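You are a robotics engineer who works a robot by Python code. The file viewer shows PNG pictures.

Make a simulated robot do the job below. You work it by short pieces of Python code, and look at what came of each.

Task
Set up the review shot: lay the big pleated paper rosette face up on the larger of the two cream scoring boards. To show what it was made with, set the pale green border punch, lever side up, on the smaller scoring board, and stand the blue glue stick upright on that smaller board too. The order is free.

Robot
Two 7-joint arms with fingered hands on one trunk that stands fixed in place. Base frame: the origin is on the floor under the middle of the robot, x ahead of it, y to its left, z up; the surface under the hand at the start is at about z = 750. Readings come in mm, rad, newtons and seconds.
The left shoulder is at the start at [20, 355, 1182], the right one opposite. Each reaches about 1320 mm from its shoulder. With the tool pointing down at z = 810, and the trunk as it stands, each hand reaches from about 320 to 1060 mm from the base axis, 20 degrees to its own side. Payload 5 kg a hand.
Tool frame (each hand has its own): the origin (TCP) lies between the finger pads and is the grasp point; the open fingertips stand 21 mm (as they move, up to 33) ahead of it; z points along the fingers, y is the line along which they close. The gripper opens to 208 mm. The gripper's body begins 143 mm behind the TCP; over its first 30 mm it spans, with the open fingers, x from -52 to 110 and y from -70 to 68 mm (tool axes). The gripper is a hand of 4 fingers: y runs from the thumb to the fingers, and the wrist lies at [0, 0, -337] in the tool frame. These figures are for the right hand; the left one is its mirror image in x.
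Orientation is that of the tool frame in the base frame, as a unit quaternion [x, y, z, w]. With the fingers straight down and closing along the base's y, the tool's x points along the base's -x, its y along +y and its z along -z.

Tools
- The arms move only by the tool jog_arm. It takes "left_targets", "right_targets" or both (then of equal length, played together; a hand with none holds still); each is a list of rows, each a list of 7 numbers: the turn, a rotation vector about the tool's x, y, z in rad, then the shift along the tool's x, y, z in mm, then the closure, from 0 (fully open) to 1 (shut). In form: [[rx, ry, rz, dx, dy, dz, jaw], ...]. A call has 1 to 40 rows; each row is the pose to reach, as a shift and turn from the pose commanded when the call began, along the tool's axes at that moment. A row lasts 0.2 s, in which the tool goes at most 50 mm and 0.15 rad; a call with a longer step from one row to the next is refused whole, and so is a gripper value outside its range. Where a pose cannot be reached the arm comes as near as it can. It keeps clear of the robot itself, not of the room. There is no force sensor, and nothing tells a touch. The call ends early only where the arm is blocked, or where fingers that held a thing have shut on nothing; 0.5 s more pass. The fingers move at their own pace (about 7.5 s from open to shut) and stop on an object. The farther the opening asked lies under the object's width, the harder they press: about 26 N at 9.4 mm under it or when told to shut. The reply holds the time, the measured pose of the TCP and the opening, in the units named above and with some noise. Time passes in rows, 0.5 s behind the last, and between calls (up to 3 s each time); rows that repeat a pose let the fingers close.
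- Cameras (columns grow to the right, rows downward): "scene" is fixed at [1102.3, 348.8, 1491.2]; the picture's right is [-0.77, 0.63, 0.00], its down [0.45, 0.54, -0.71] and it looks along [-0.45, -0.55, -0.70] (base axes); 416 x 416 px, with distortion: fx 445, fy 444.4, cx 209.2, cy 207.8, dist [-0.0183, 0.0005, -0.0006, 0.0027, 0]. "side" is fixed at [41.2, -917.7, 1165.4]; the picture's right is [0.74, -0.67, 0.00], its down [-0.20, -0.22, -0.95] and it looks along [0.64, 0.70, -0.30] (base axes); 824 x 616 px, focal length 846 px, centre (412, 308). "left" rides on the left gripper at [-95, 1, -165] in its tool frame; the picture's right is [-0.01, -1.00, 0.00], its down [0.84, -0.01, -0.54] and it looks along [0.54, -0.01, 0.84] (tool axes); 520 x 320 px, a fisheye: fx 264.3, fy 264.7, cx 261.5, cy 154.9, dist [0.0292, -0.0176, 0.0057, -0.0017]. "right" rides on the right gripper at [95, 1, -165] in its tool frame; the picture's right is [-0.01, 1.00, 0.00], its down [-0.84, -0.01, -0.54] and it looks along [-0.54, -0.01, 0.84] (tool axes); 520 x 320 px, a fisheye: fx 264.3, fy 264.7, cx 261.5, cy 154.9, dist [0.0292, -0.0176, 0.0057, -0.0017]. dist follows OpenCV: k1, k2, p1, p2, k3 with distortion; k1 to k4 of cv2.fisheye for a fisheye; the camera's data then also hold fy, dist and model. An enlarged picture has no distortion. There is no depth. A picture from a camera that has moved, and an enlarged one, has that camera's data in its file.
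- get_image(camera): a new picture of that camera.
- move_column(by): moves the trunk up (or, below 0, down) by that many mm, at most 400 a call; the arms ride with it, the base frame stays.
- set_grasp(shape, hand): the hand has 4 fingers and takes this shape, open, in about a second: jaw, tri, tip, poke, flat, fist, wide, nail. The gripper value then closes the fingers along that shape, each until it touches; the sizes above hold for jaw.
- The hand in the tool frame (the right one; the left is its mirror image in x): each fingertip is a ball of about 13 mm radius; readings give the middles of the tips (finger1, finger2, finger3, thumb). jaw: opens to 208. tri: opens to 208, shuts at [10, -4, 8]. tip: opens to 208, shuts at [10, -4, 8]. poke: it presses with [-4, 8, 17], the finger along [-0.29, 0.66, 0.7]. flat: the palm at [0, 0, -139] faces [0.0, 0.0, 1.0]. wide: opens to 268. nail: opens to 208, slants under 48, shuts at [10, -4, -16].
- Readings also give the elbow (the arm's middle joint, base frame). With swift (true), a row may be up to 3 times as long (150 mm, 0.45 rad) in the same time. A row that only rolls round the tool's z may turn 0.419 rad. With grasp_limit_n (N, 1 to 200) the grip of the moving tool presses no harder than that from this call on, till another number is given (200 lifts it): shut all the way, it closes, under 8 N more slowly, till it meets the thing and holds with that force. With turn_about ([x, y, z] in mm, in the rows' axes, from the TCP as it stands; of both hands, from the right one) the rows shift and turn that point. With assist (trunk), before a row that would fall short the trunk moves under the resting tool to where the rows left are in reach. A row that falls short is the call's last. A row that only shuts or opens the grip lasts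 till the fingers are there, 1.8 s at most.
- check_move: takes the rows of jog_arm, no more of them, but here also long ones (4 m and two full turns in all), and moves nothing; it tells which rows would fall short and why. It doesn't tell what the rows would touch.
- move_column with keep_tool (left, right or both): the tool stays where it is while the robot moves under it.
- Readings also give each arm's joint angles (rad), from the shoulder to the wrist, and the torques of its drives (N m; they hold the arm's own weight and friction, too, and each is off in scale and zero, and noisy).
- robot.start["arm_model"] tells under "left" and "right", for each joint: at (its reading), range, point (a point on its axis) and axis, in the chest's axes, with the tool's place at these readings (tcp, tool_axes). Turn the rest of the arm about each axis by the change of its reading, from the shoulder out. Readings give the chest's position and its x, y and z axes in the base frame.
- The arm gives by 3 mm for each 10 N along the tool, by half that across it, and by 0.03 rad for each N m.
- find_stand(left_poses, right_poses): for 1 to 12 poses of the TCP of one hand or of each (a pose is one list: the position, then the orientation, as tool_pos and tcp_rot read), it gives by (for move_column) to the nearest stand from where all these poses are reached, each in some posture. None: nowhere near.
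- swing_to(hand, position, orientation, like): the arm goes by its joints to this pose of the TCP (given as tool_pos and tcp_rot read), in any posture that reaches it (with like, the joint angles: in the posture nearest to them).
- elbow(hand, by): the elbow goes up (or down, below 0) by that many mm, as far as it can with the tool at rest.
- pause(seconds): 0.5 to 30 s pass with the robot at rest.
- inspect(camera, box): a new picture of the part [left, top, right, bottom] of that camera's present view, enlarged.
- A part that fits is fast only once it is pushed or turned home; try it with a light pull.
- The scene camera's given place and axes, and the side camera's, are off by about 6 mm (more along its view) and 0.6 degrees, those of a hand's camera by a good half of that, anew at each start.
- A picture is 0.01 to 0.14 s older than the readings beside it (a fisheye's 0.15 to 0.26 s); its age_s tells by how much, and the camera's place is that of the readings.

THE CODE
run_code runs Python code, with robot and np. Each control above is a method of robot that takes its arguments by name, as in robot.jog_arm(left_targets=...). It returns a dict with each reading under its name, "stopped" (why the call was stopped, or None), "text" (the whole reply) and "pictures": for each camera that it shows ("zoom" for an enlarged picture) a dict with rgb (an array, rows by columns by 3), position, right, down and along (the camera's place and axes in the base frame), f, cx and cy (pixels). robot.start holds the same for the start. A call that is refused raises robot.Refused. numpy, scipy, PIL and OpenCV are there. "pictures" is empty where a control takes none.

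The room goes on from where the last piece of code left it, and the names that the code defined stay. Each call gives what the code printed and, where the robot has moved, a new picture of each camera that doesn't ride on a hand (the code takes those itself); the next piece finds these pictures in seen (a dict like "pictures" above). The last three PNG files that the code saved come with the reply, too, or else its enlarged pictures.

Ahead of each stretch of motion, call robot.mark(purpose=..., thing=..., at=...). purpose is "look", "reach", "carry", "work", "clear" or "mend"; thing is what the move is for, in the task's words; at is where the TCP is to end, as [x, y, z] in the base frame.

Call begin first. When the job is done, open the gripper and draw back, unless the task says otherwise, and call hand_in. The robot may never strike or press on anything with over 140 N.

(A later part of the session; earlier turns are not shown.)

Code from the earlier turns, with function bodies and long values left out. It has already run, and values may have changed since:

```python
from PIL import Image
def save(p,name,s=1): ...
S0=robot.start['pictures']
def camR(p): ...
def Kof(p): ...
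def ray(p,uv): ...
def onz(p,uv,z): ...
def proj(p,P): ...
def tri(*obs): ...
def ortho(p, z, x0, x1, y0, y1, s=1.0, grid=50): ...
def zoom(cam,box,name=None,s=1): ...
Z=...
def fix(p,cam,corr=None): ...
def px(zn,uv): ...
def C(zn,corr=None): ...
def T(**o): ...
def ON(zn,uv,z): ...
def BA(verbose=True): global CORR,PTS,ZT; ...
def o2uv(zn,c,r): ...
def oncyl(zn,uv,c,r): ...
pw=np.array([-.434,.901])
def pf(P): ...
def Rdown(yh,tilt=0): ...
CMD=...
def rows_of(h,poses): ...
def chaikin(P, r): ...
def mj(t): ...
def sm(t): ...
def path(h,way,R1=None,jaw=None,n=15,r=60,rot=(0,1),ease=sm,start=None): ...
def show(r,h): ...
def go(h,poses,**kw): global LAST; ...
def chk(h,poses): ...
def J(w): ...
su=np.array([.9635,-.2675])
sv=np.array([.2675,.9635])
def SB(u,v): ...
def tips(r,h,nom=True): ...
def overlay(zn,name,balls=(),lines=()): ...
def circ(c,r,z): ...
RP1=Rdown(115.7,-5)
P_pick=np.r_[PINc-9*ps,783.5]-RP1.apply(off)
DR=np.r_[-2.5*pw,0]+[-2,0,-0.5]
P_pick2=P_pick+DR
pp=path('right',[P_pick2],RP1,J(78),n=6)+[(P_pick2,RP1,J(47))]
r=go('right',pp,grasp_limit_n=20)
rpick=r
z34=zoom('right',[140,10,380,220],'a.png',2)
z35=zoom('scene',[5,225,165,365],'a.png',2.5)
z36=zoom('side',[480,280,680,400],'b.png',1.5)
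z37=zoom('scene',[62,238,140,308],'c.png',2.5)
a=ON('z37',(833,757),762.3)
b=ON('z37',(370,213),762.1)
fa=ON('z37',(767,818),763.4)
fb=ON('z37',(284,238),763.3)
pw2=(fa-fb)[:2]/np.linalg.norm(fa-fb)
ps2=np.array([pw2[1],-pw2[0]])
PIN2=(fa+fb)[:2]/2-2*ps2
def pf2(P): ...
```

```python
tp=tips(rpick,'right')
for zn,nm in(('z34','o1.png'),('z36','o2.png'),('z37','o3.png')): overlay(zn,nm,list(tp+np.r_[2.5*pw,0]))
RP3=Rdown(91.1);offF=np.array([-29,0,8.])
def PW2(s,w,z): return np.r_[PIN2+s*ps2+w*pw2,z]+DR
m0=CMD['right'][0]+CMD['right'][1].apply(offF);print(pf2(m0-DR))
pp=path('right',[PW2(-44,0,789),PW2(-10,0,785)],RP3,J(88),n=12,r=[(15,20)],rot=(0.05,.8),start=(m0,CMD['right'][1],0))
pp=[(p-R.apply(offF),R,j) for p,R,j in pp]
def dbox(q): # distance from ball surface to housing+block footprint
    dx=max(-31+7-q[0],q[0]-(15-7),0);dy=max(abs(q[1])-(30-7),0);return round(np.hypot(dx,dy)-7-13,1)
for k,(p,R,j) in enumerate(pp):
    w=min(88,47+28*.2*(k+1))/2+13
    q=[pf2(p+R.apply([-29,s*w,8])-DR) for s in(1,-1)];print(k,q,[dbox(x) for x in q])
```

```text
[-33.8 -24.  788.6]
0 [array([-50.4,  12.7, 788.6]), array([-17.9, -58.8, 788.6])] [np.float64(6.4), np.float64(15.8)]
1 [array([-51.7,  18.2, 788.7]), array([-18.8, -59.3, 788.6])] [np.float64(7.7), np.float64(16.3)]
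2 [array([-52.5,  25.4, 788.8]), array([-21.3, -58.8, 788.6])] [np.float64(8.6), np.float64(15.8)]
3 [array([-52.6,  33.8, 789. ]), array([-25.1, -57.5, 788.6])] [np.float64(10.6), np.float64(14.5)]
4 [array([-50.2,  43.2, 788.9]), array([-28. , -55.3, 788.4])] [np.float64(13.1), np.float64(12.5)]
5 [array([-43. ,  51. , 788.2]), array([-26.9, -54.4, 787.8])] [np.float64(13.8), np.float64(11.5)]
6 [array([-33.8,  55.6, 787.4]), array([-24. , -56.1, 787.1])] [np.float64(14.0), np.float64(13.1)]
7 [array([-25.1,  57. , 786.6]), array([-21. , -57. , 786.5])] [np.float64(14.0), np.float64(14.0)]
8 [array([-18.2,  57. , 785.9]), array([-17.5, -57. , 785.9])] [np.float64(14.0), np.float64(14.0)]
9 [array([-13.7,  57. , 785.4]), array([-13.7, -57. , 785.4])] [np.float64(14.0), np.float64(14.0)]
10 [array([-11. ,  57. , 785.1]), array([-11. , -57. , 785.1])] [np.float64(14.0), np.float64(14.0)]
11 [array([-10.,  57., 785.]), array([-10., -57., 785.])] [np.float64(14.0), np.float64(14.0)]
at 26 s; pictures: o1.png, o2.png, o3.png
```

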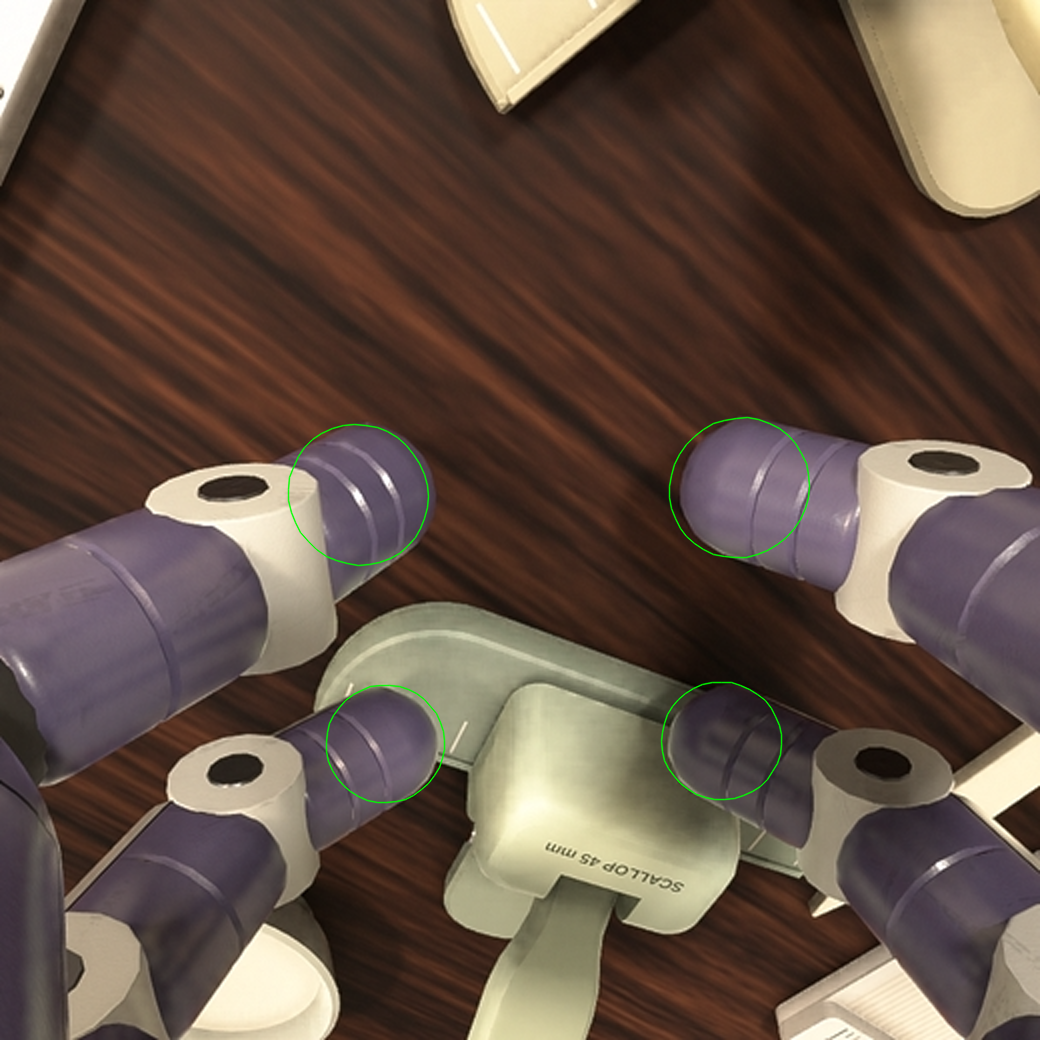

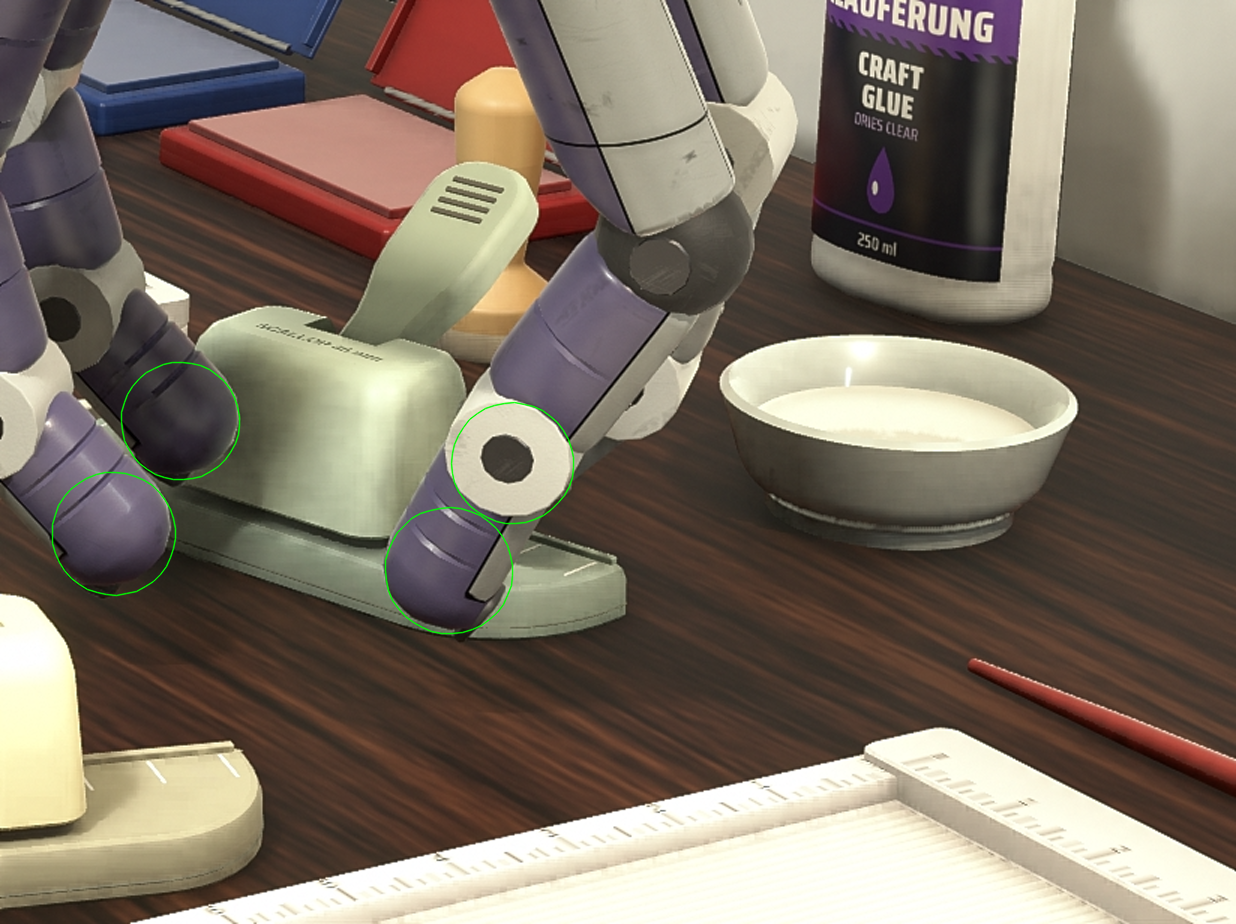

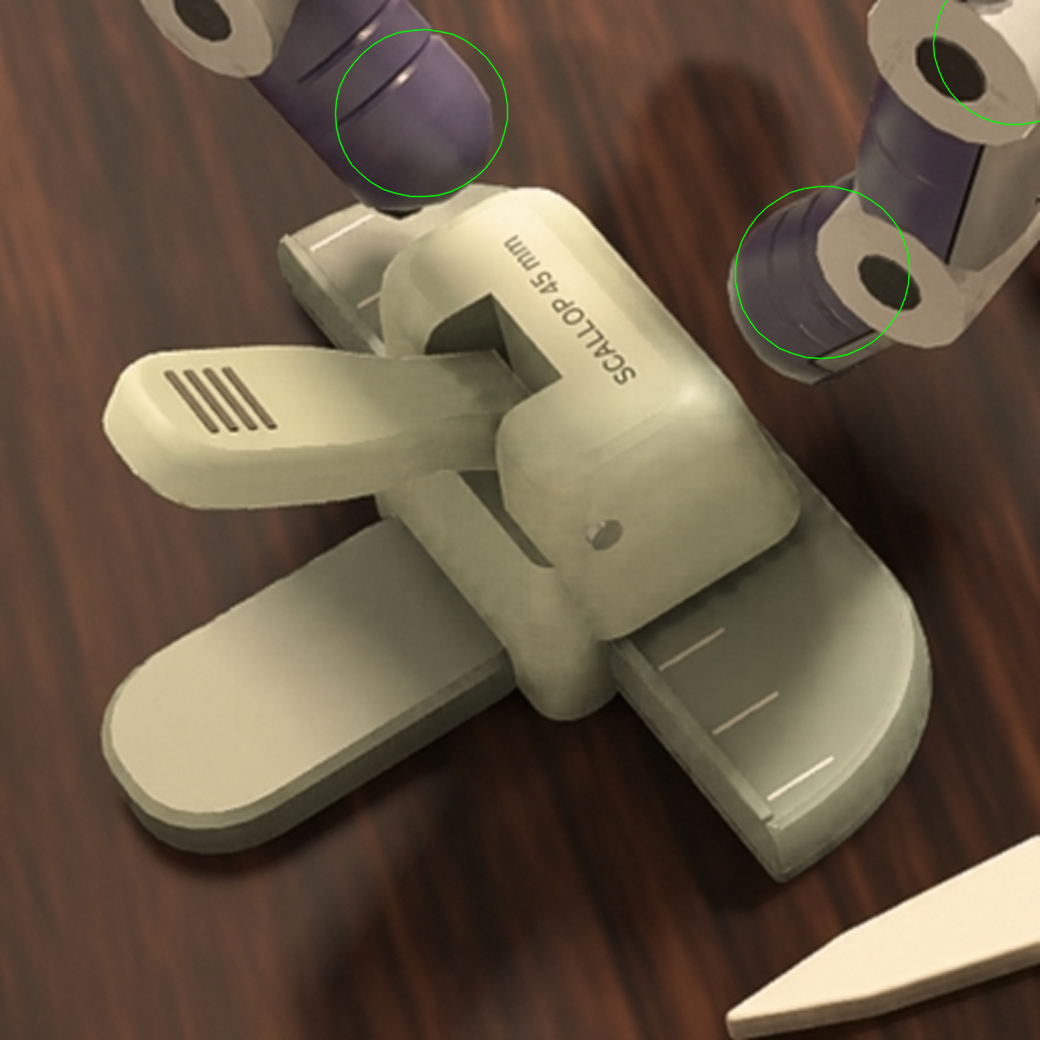

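```python
P_pick3=pp[-1][0]
robot.mark(purpose='mend',thing='pale green border punch',at=P_pick3.round(1).tolist())
r=go('right',pp)
z38=zoom('right',[170,80,350,240]);Z['z38']=(z38,2,'right')
z39=zoom('side',[450,260,650,400]);Z['z39']=(z39,1.5,'side')
z40=zoom('scene',[52,218,152,318]);Z['z40']=(z40,2,'scene')
def PM(L): return np.array([np.r_[PIN2+s*ps2+w*pw2,z] for s,w,z in L])
fence=PM([(2,71,763.4),(2,-71,763.4)]);slot=PM([(2,10.4,799.5),(-7.3,10.4,799.5),(-7.3,-10.4,799.5),(2,-10.4,799.5)])
for zn,nm in(('z38','o1.png'),('z39','o2.png'),('z40','o3.png')): overlay(zn,nm,list(tips(r,'right')+np.r_[2.5*pw,0]),[fence,slot])
for t_ in tips(r,'right'): print(pf2(t_+np.r_[2.5*pw,0]))
```

```text
stopped None clock 28.3
  tool_pos [887.7, -213.3, 794.3]
  tcp_rot [-0.009, 1.0, 0.001, -0.001]
  grip_width 87.8
  fingertips [[29.0, 56.8, 8.9], [-28.6, 56.2, 9.1], [-29.7, -56.0, 7.4], [28.8, -57.0, 8.0]]
  joint angles [1.454, 0.351, -1.454, 1.073, -1.698, 1.587, 2.269]
  joint torques [92.44, 0.13, 28.34, 2.89, -0.4, 0.11, -0.27]
  elbow [506.2, -494.6, 1126.7]
  err [ 1.3 -0.2  1.8] [-0.002   0.002   0.0012] chest [0.6, 0.3, 1182.0]
[-68.7  56.6 785.6]
[-11.1  56.  785.3]
[-10.1 -56.2 786.7]
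[-68.6 -57.2 786.2]
at 28 s; pictures: scene, side, o1.png, o2.png, o3.png
```

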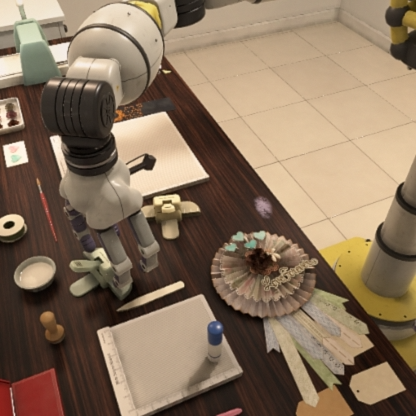

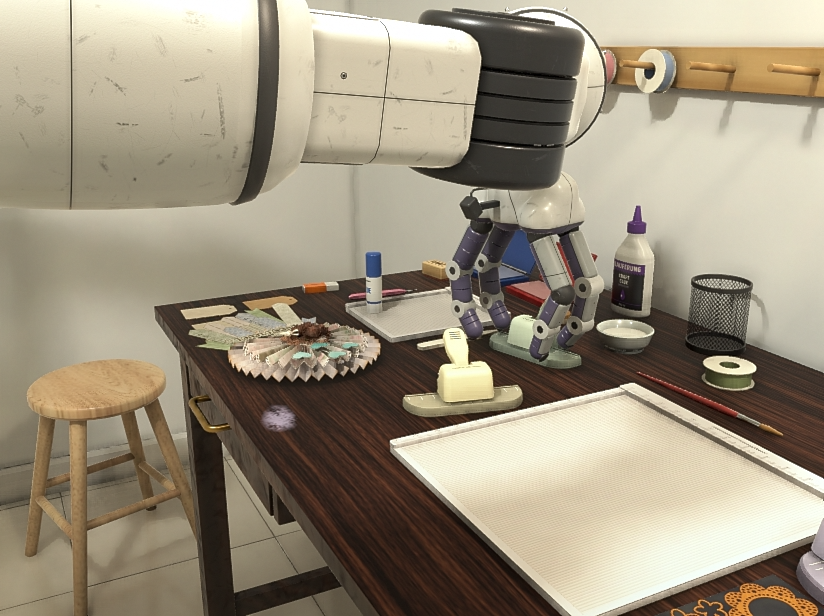

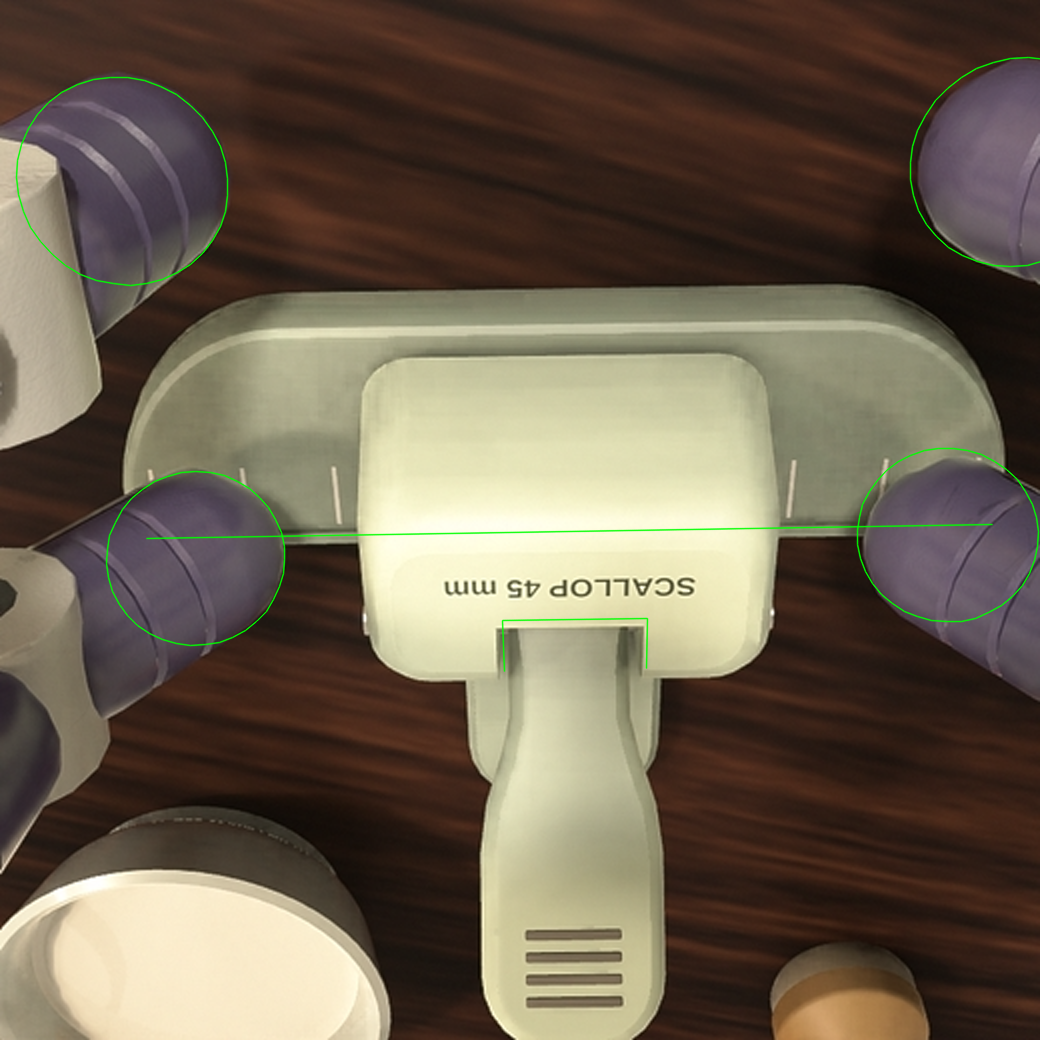

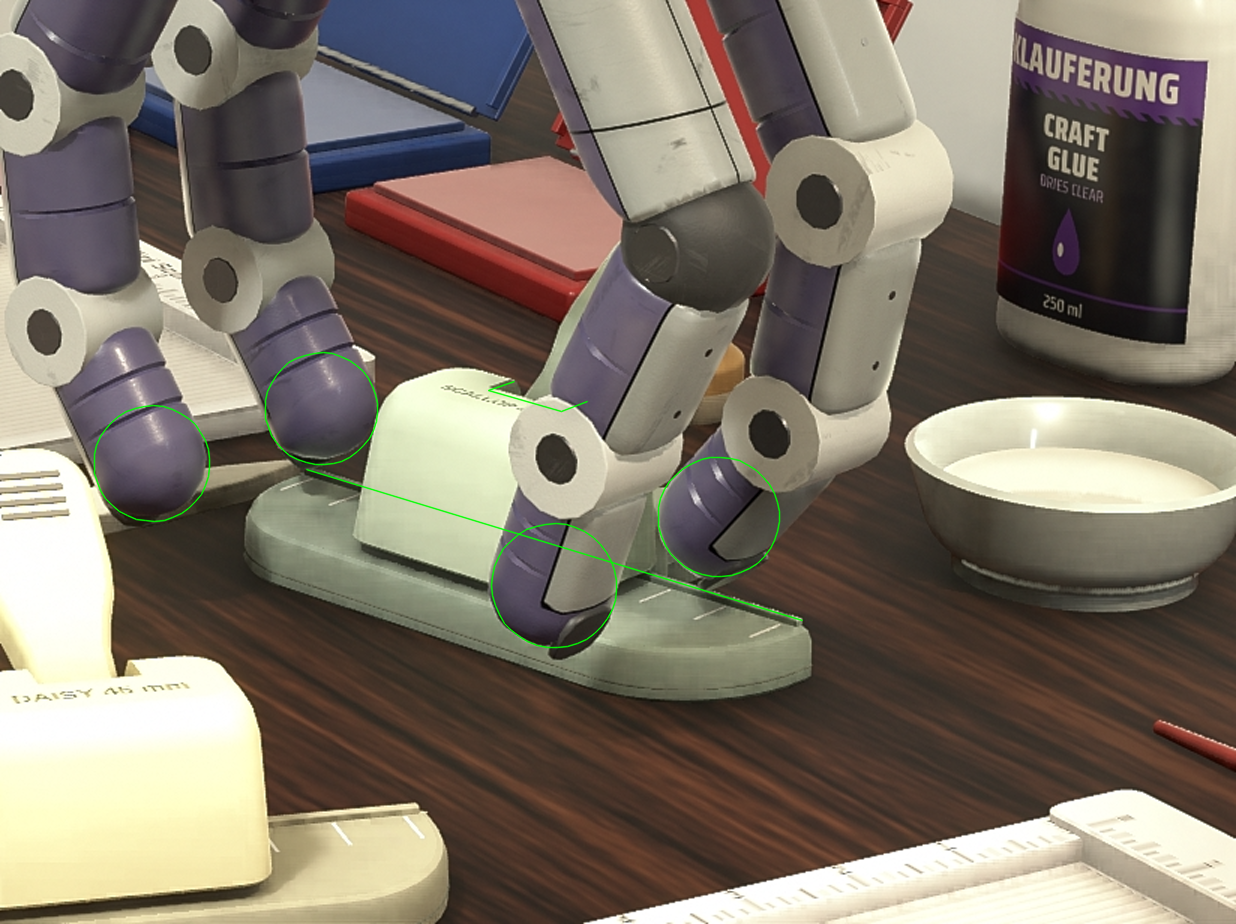

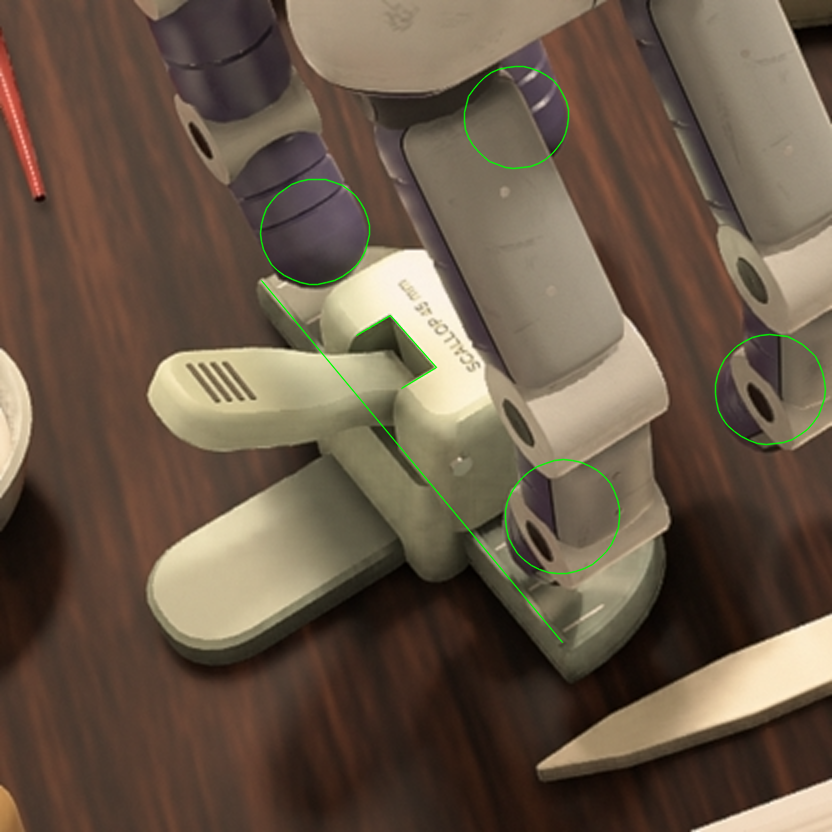

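```python
robot.mark(purpose='mend',thing='pale green border punch',at=P_pick3.round(1).tolist())
r=go('right',[(P_pick3,RP3,J(48))],grasp_limit_n=7);rpick=r
z41=zoom('right',[170,80,350,240]);Z['z41']=(z41,2,'right')
z42=zoom('side',[450,260,650,400]);Z['z42']=(z42,1.5,'side')
z43=zoom('scene',[52,218,152,318]);Z['z43']=(z43,2,'scene')
for zn,nm in(('z41','o1.png'),('z42','o2.png'),('z43','o3.png')): overlay(zn,nm,[],[fence,slot])
```

```text
stopped None clock 33.5
  tool_pos [886.2, -213.3, 793.9]
  tcp_rot [-0.009, 1.0, 0.001, -0.002]
  grip_width 52.1
  fingertips [[29.3, 31.1, 5.3], [-29.0, 40.1, 8.0], [-28.8, -40.9, 8.0], [28.7, -33.8, 6.8]]
  joint angles [1.456, 0.349, -1.456, 1.075, -1.702, 1.585, 2.269]
  joint torques [93.38, -0.3, 29.22, 2.95, -0.4, -0.13, -0.15]
  elbow [508.6, -495.3, 1131.6]
  err [-0.2 -0.2  1.4] [-0.002   0.004   0.0012] chest [0.6, 0.3, 1182.0]
at 34 s; pictures: scene, side, o1.png, o2.png, o3.png
```

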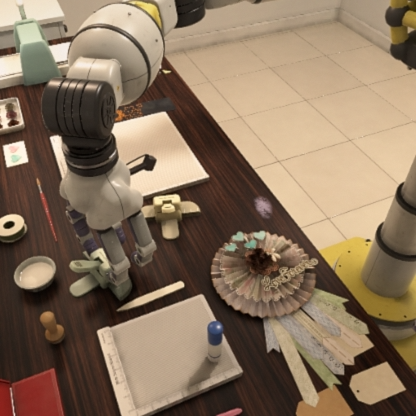

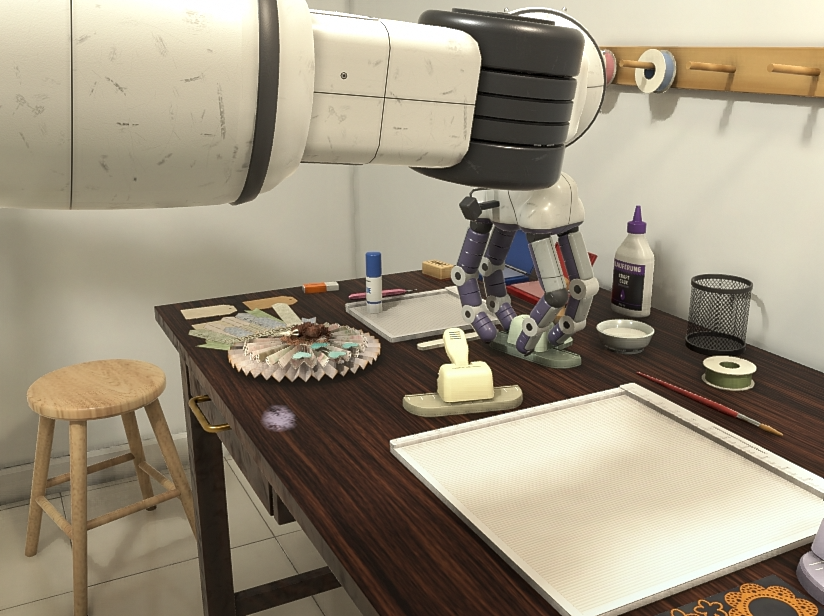

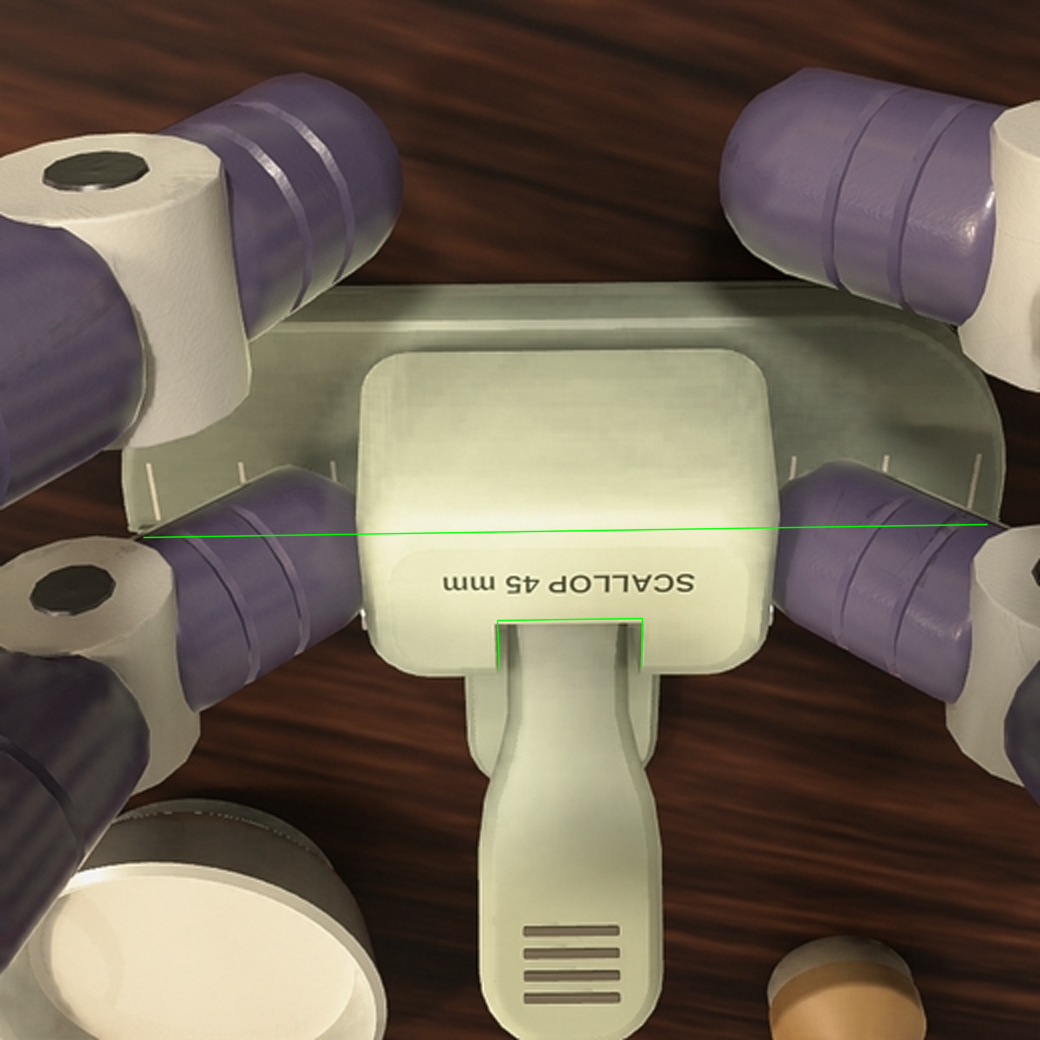

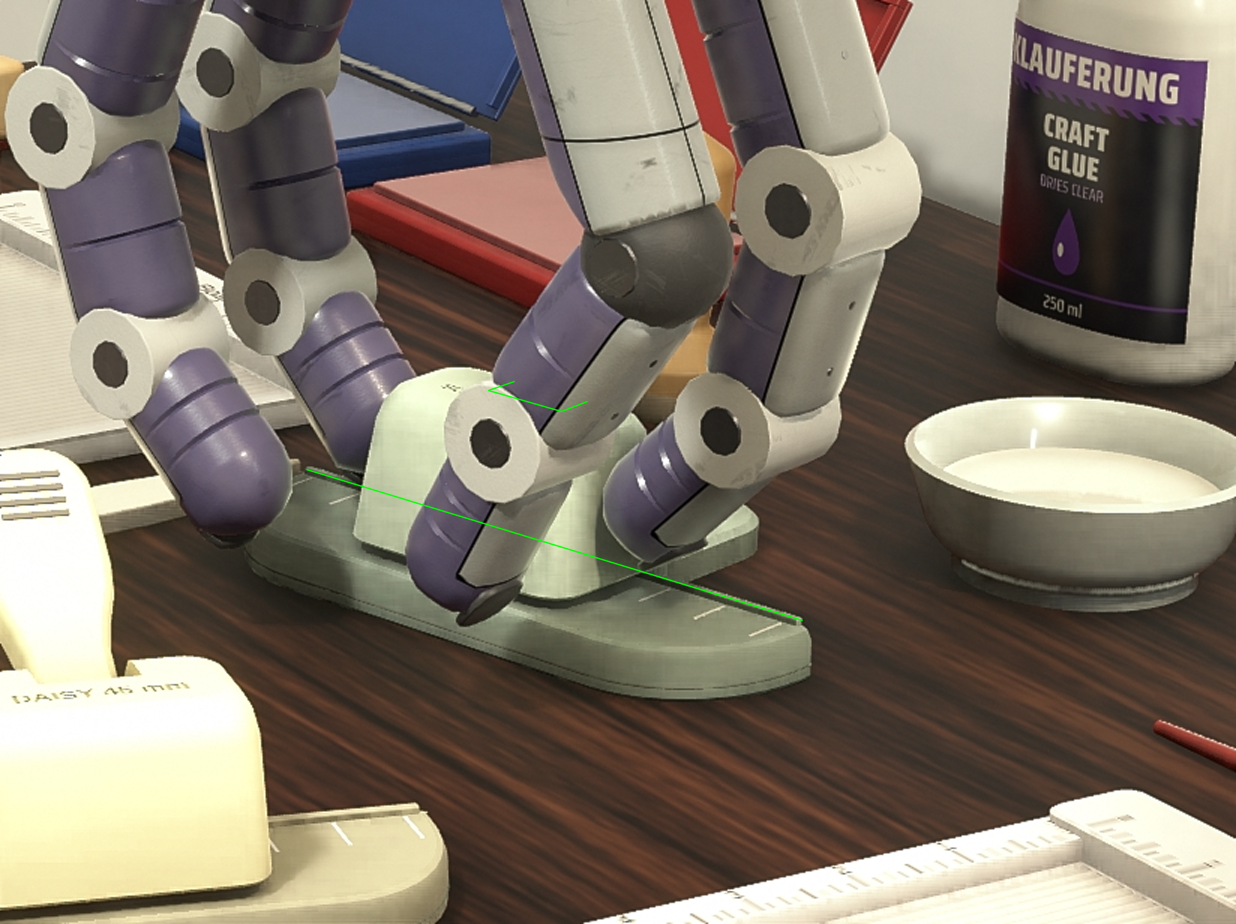

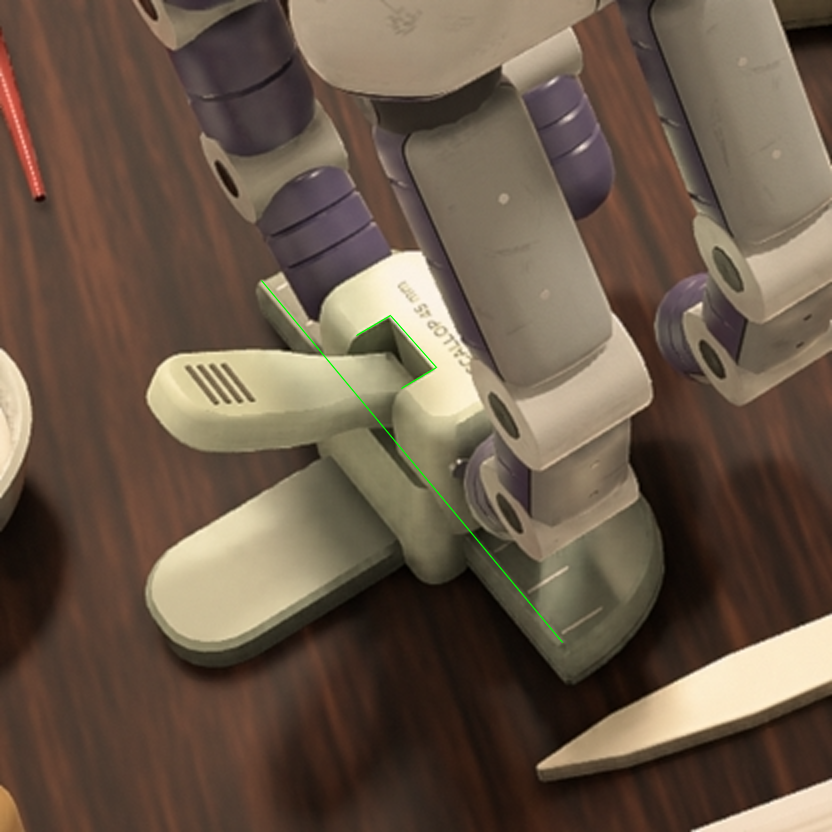

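```python
RP4=Rdown(164.5)
PINT=SB(102,57)
P_put=np.r_[PINT-11*sv,785+8.2]-RP4.apply(offF)+DR
print(P_put)
robot.mark(purpose='carry',thing='pale green border punch',at=P_put.round(1).tolist())
r=go('right',path('right',[P_pick3+[0,0,32]],n=6))
z44=zoom('right',[170,80,350,240]);Z['z44']=(z44,2,'right')
z45=zoom('side',[450,240,650,380]);Z['z45']=(z45,1.5,'side')
dz=np.array(r['right_tool_pos'])-rpick['right_tool_pos']
for zn,nm in(('z44','o1.png'),('z45','o2.png')): overlay(zn,nm,[],[fence+dz,slot+dz])
```

```text
[898.41708709 -58.66178314 800.7       ]
stopped None clock 35.0
  tool_pos [886.1, -214.2, 824.4]
  tcp_rot [-0.009, 1.0, 0.002, -0.002]
  grip_width 52.0
  fingertips [[29.3, 31.1, 5.3], [-29.0, 40.1, 8.0], [-28.8, -40.9, 8.0], [28.7, -33.8, 6.8]]
  joint angles [1.485, 0.351, -1.443, 1.079, -1.684, 1.618, 2.272]
  joint torques [95.23, -0.72, 29.7, 2.66, -0.2, 0.06, -0.19]
  elbow [509.2, -497.3, 1146.1]
  err [-0.3 -1.1 -0.1] [-0.004   0.004   0.0012] chest [0.6, 0.3, 1182.0]
at 35 s; pictures: scene, side, o1.png, o2.png
```

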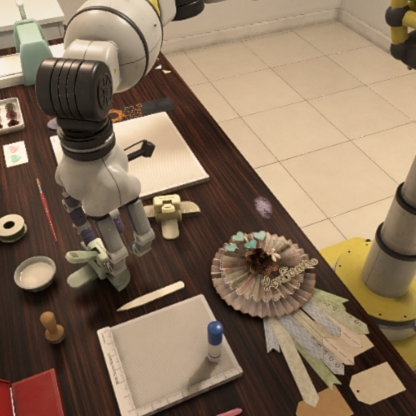

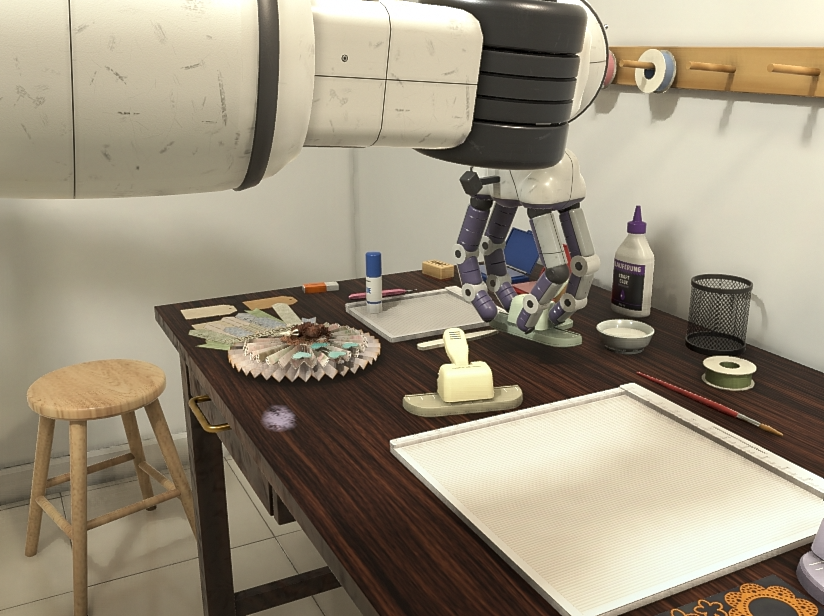

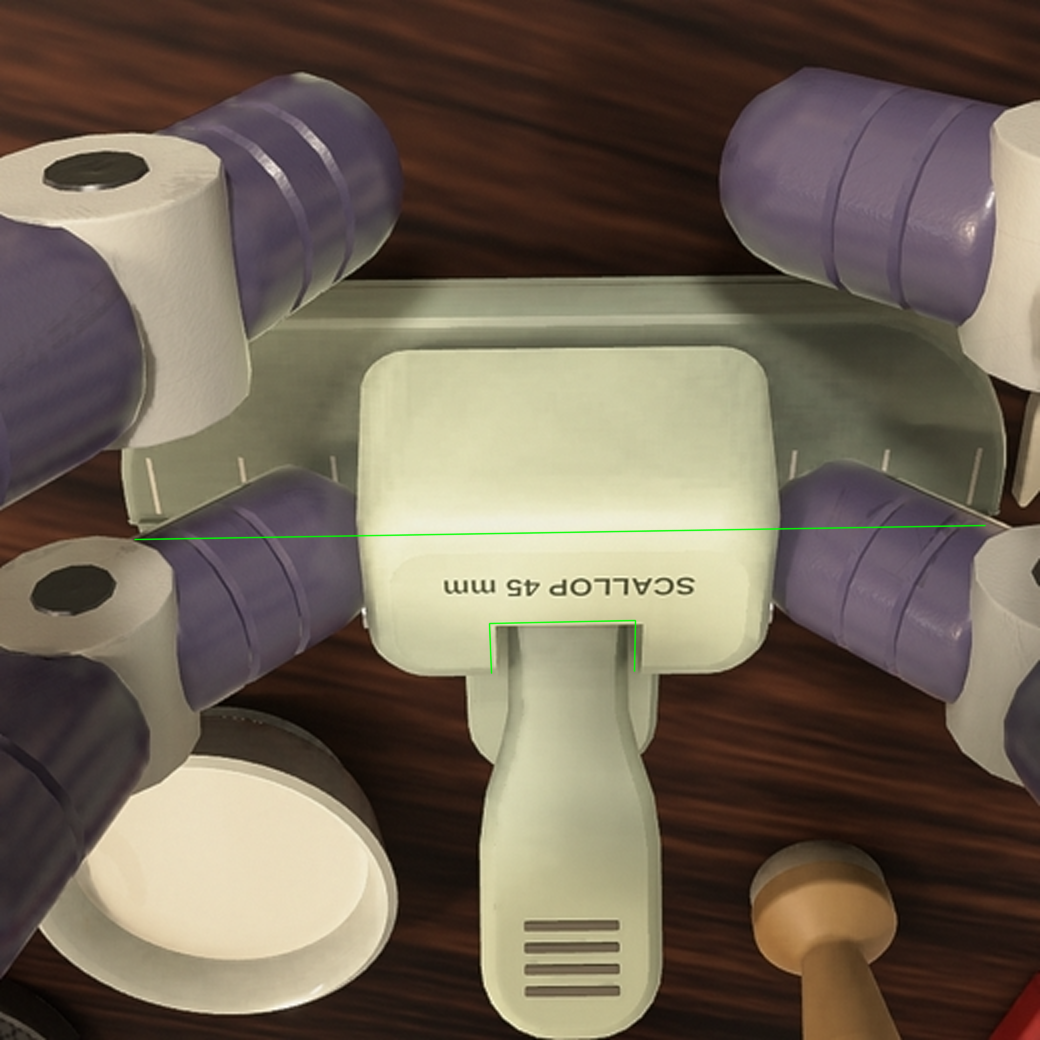

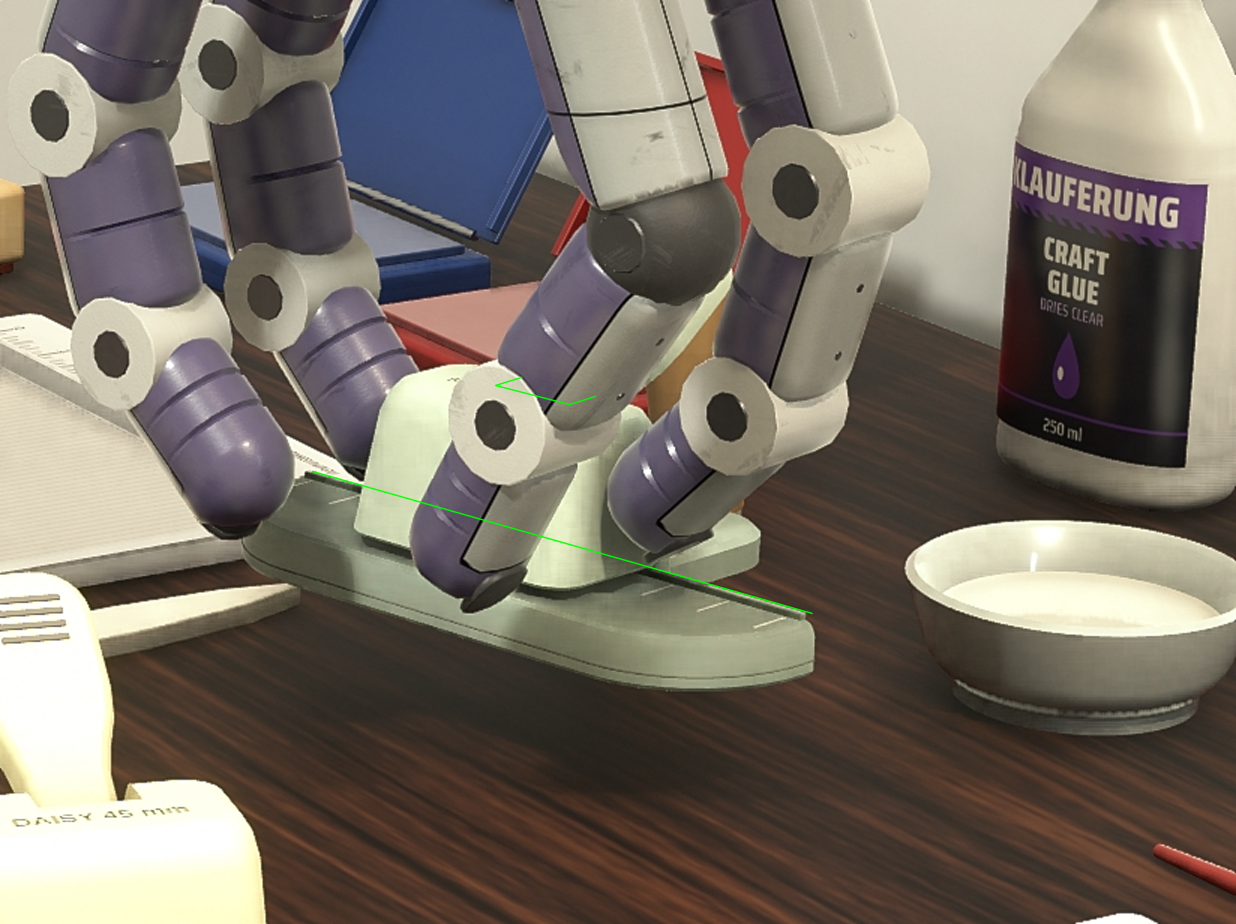

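```python
robot.mark(purpose='carry',thing='pale green border punch',at=P_put.round(1).tolist())
p0=CMD['right'][0]
pp=path('right',[np.r_[p0[:2]*.75+P_put[:2]*.25,852],np.r_[P_put[:2],852],P_put+[0,0,14]],RP4,n=16,r=[(40,50),(50,30)],rot=(0,.9))
r=go('right',pp)
z46=zoom('right',[140,60,380,260]);Z['z46']=(z46,2,'right')
z47=zoom('side',[335,220,535,360]);Z['z47']=(z47,1.5,'side')
z48=zoom('scene',[90,266,240,416]);Z['z48']=(z48,2,'scene')
def PMT(L,dz): return np.array([np.r_[PINT+s*sv-w*su,z+dz] for s,w,z in L])
dz=r['right_tool_pos'][2]-793.5
for zn,nm in(('z46','o1.png'),('z47','o2.png'),('z48','o3.png')): overlay(zn,nm,[],[PMT([(2,71,763.4),(2,-71,763.4)],dz),PMT([(-37,-71,751),(-37,71,751),(2,71,751),(2,16,751),(70,16,751),(70,-16,751),(2,-16,751),(2,-71,751),(-37,-71,751)],dz)])
```

```text
stopped None clock 38.4
  tool_pos [897.8, -58.3, 814.8]
  tcp_rot [-0.604, 0.797, -0.001, 0.0]
  grip_width 52.0
  fingertips [[29.3, 31.1, 5.3], [-29.0, 40.1, 8.0], [-28.8, -40.9, 8.0], [28.7, -33.8, 6.8]]
  joint angles [1.504, 0.07, -1.489, 0.831, -1.676, 1.583, 1.031]
  joint torques [98.0, -0.59, 25.87, 1.38, -0.37, -0.21, -0.29]
  elbow [530.4, -355.9, 1150.5]
  err [-0.6  0.4  0.1] [0.0016 0.0012 0.0033] chest [0.7, 0.2, 1182.0]
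at 38 s; pictures: scene, side, o1.png, o2.png, o3.png
```

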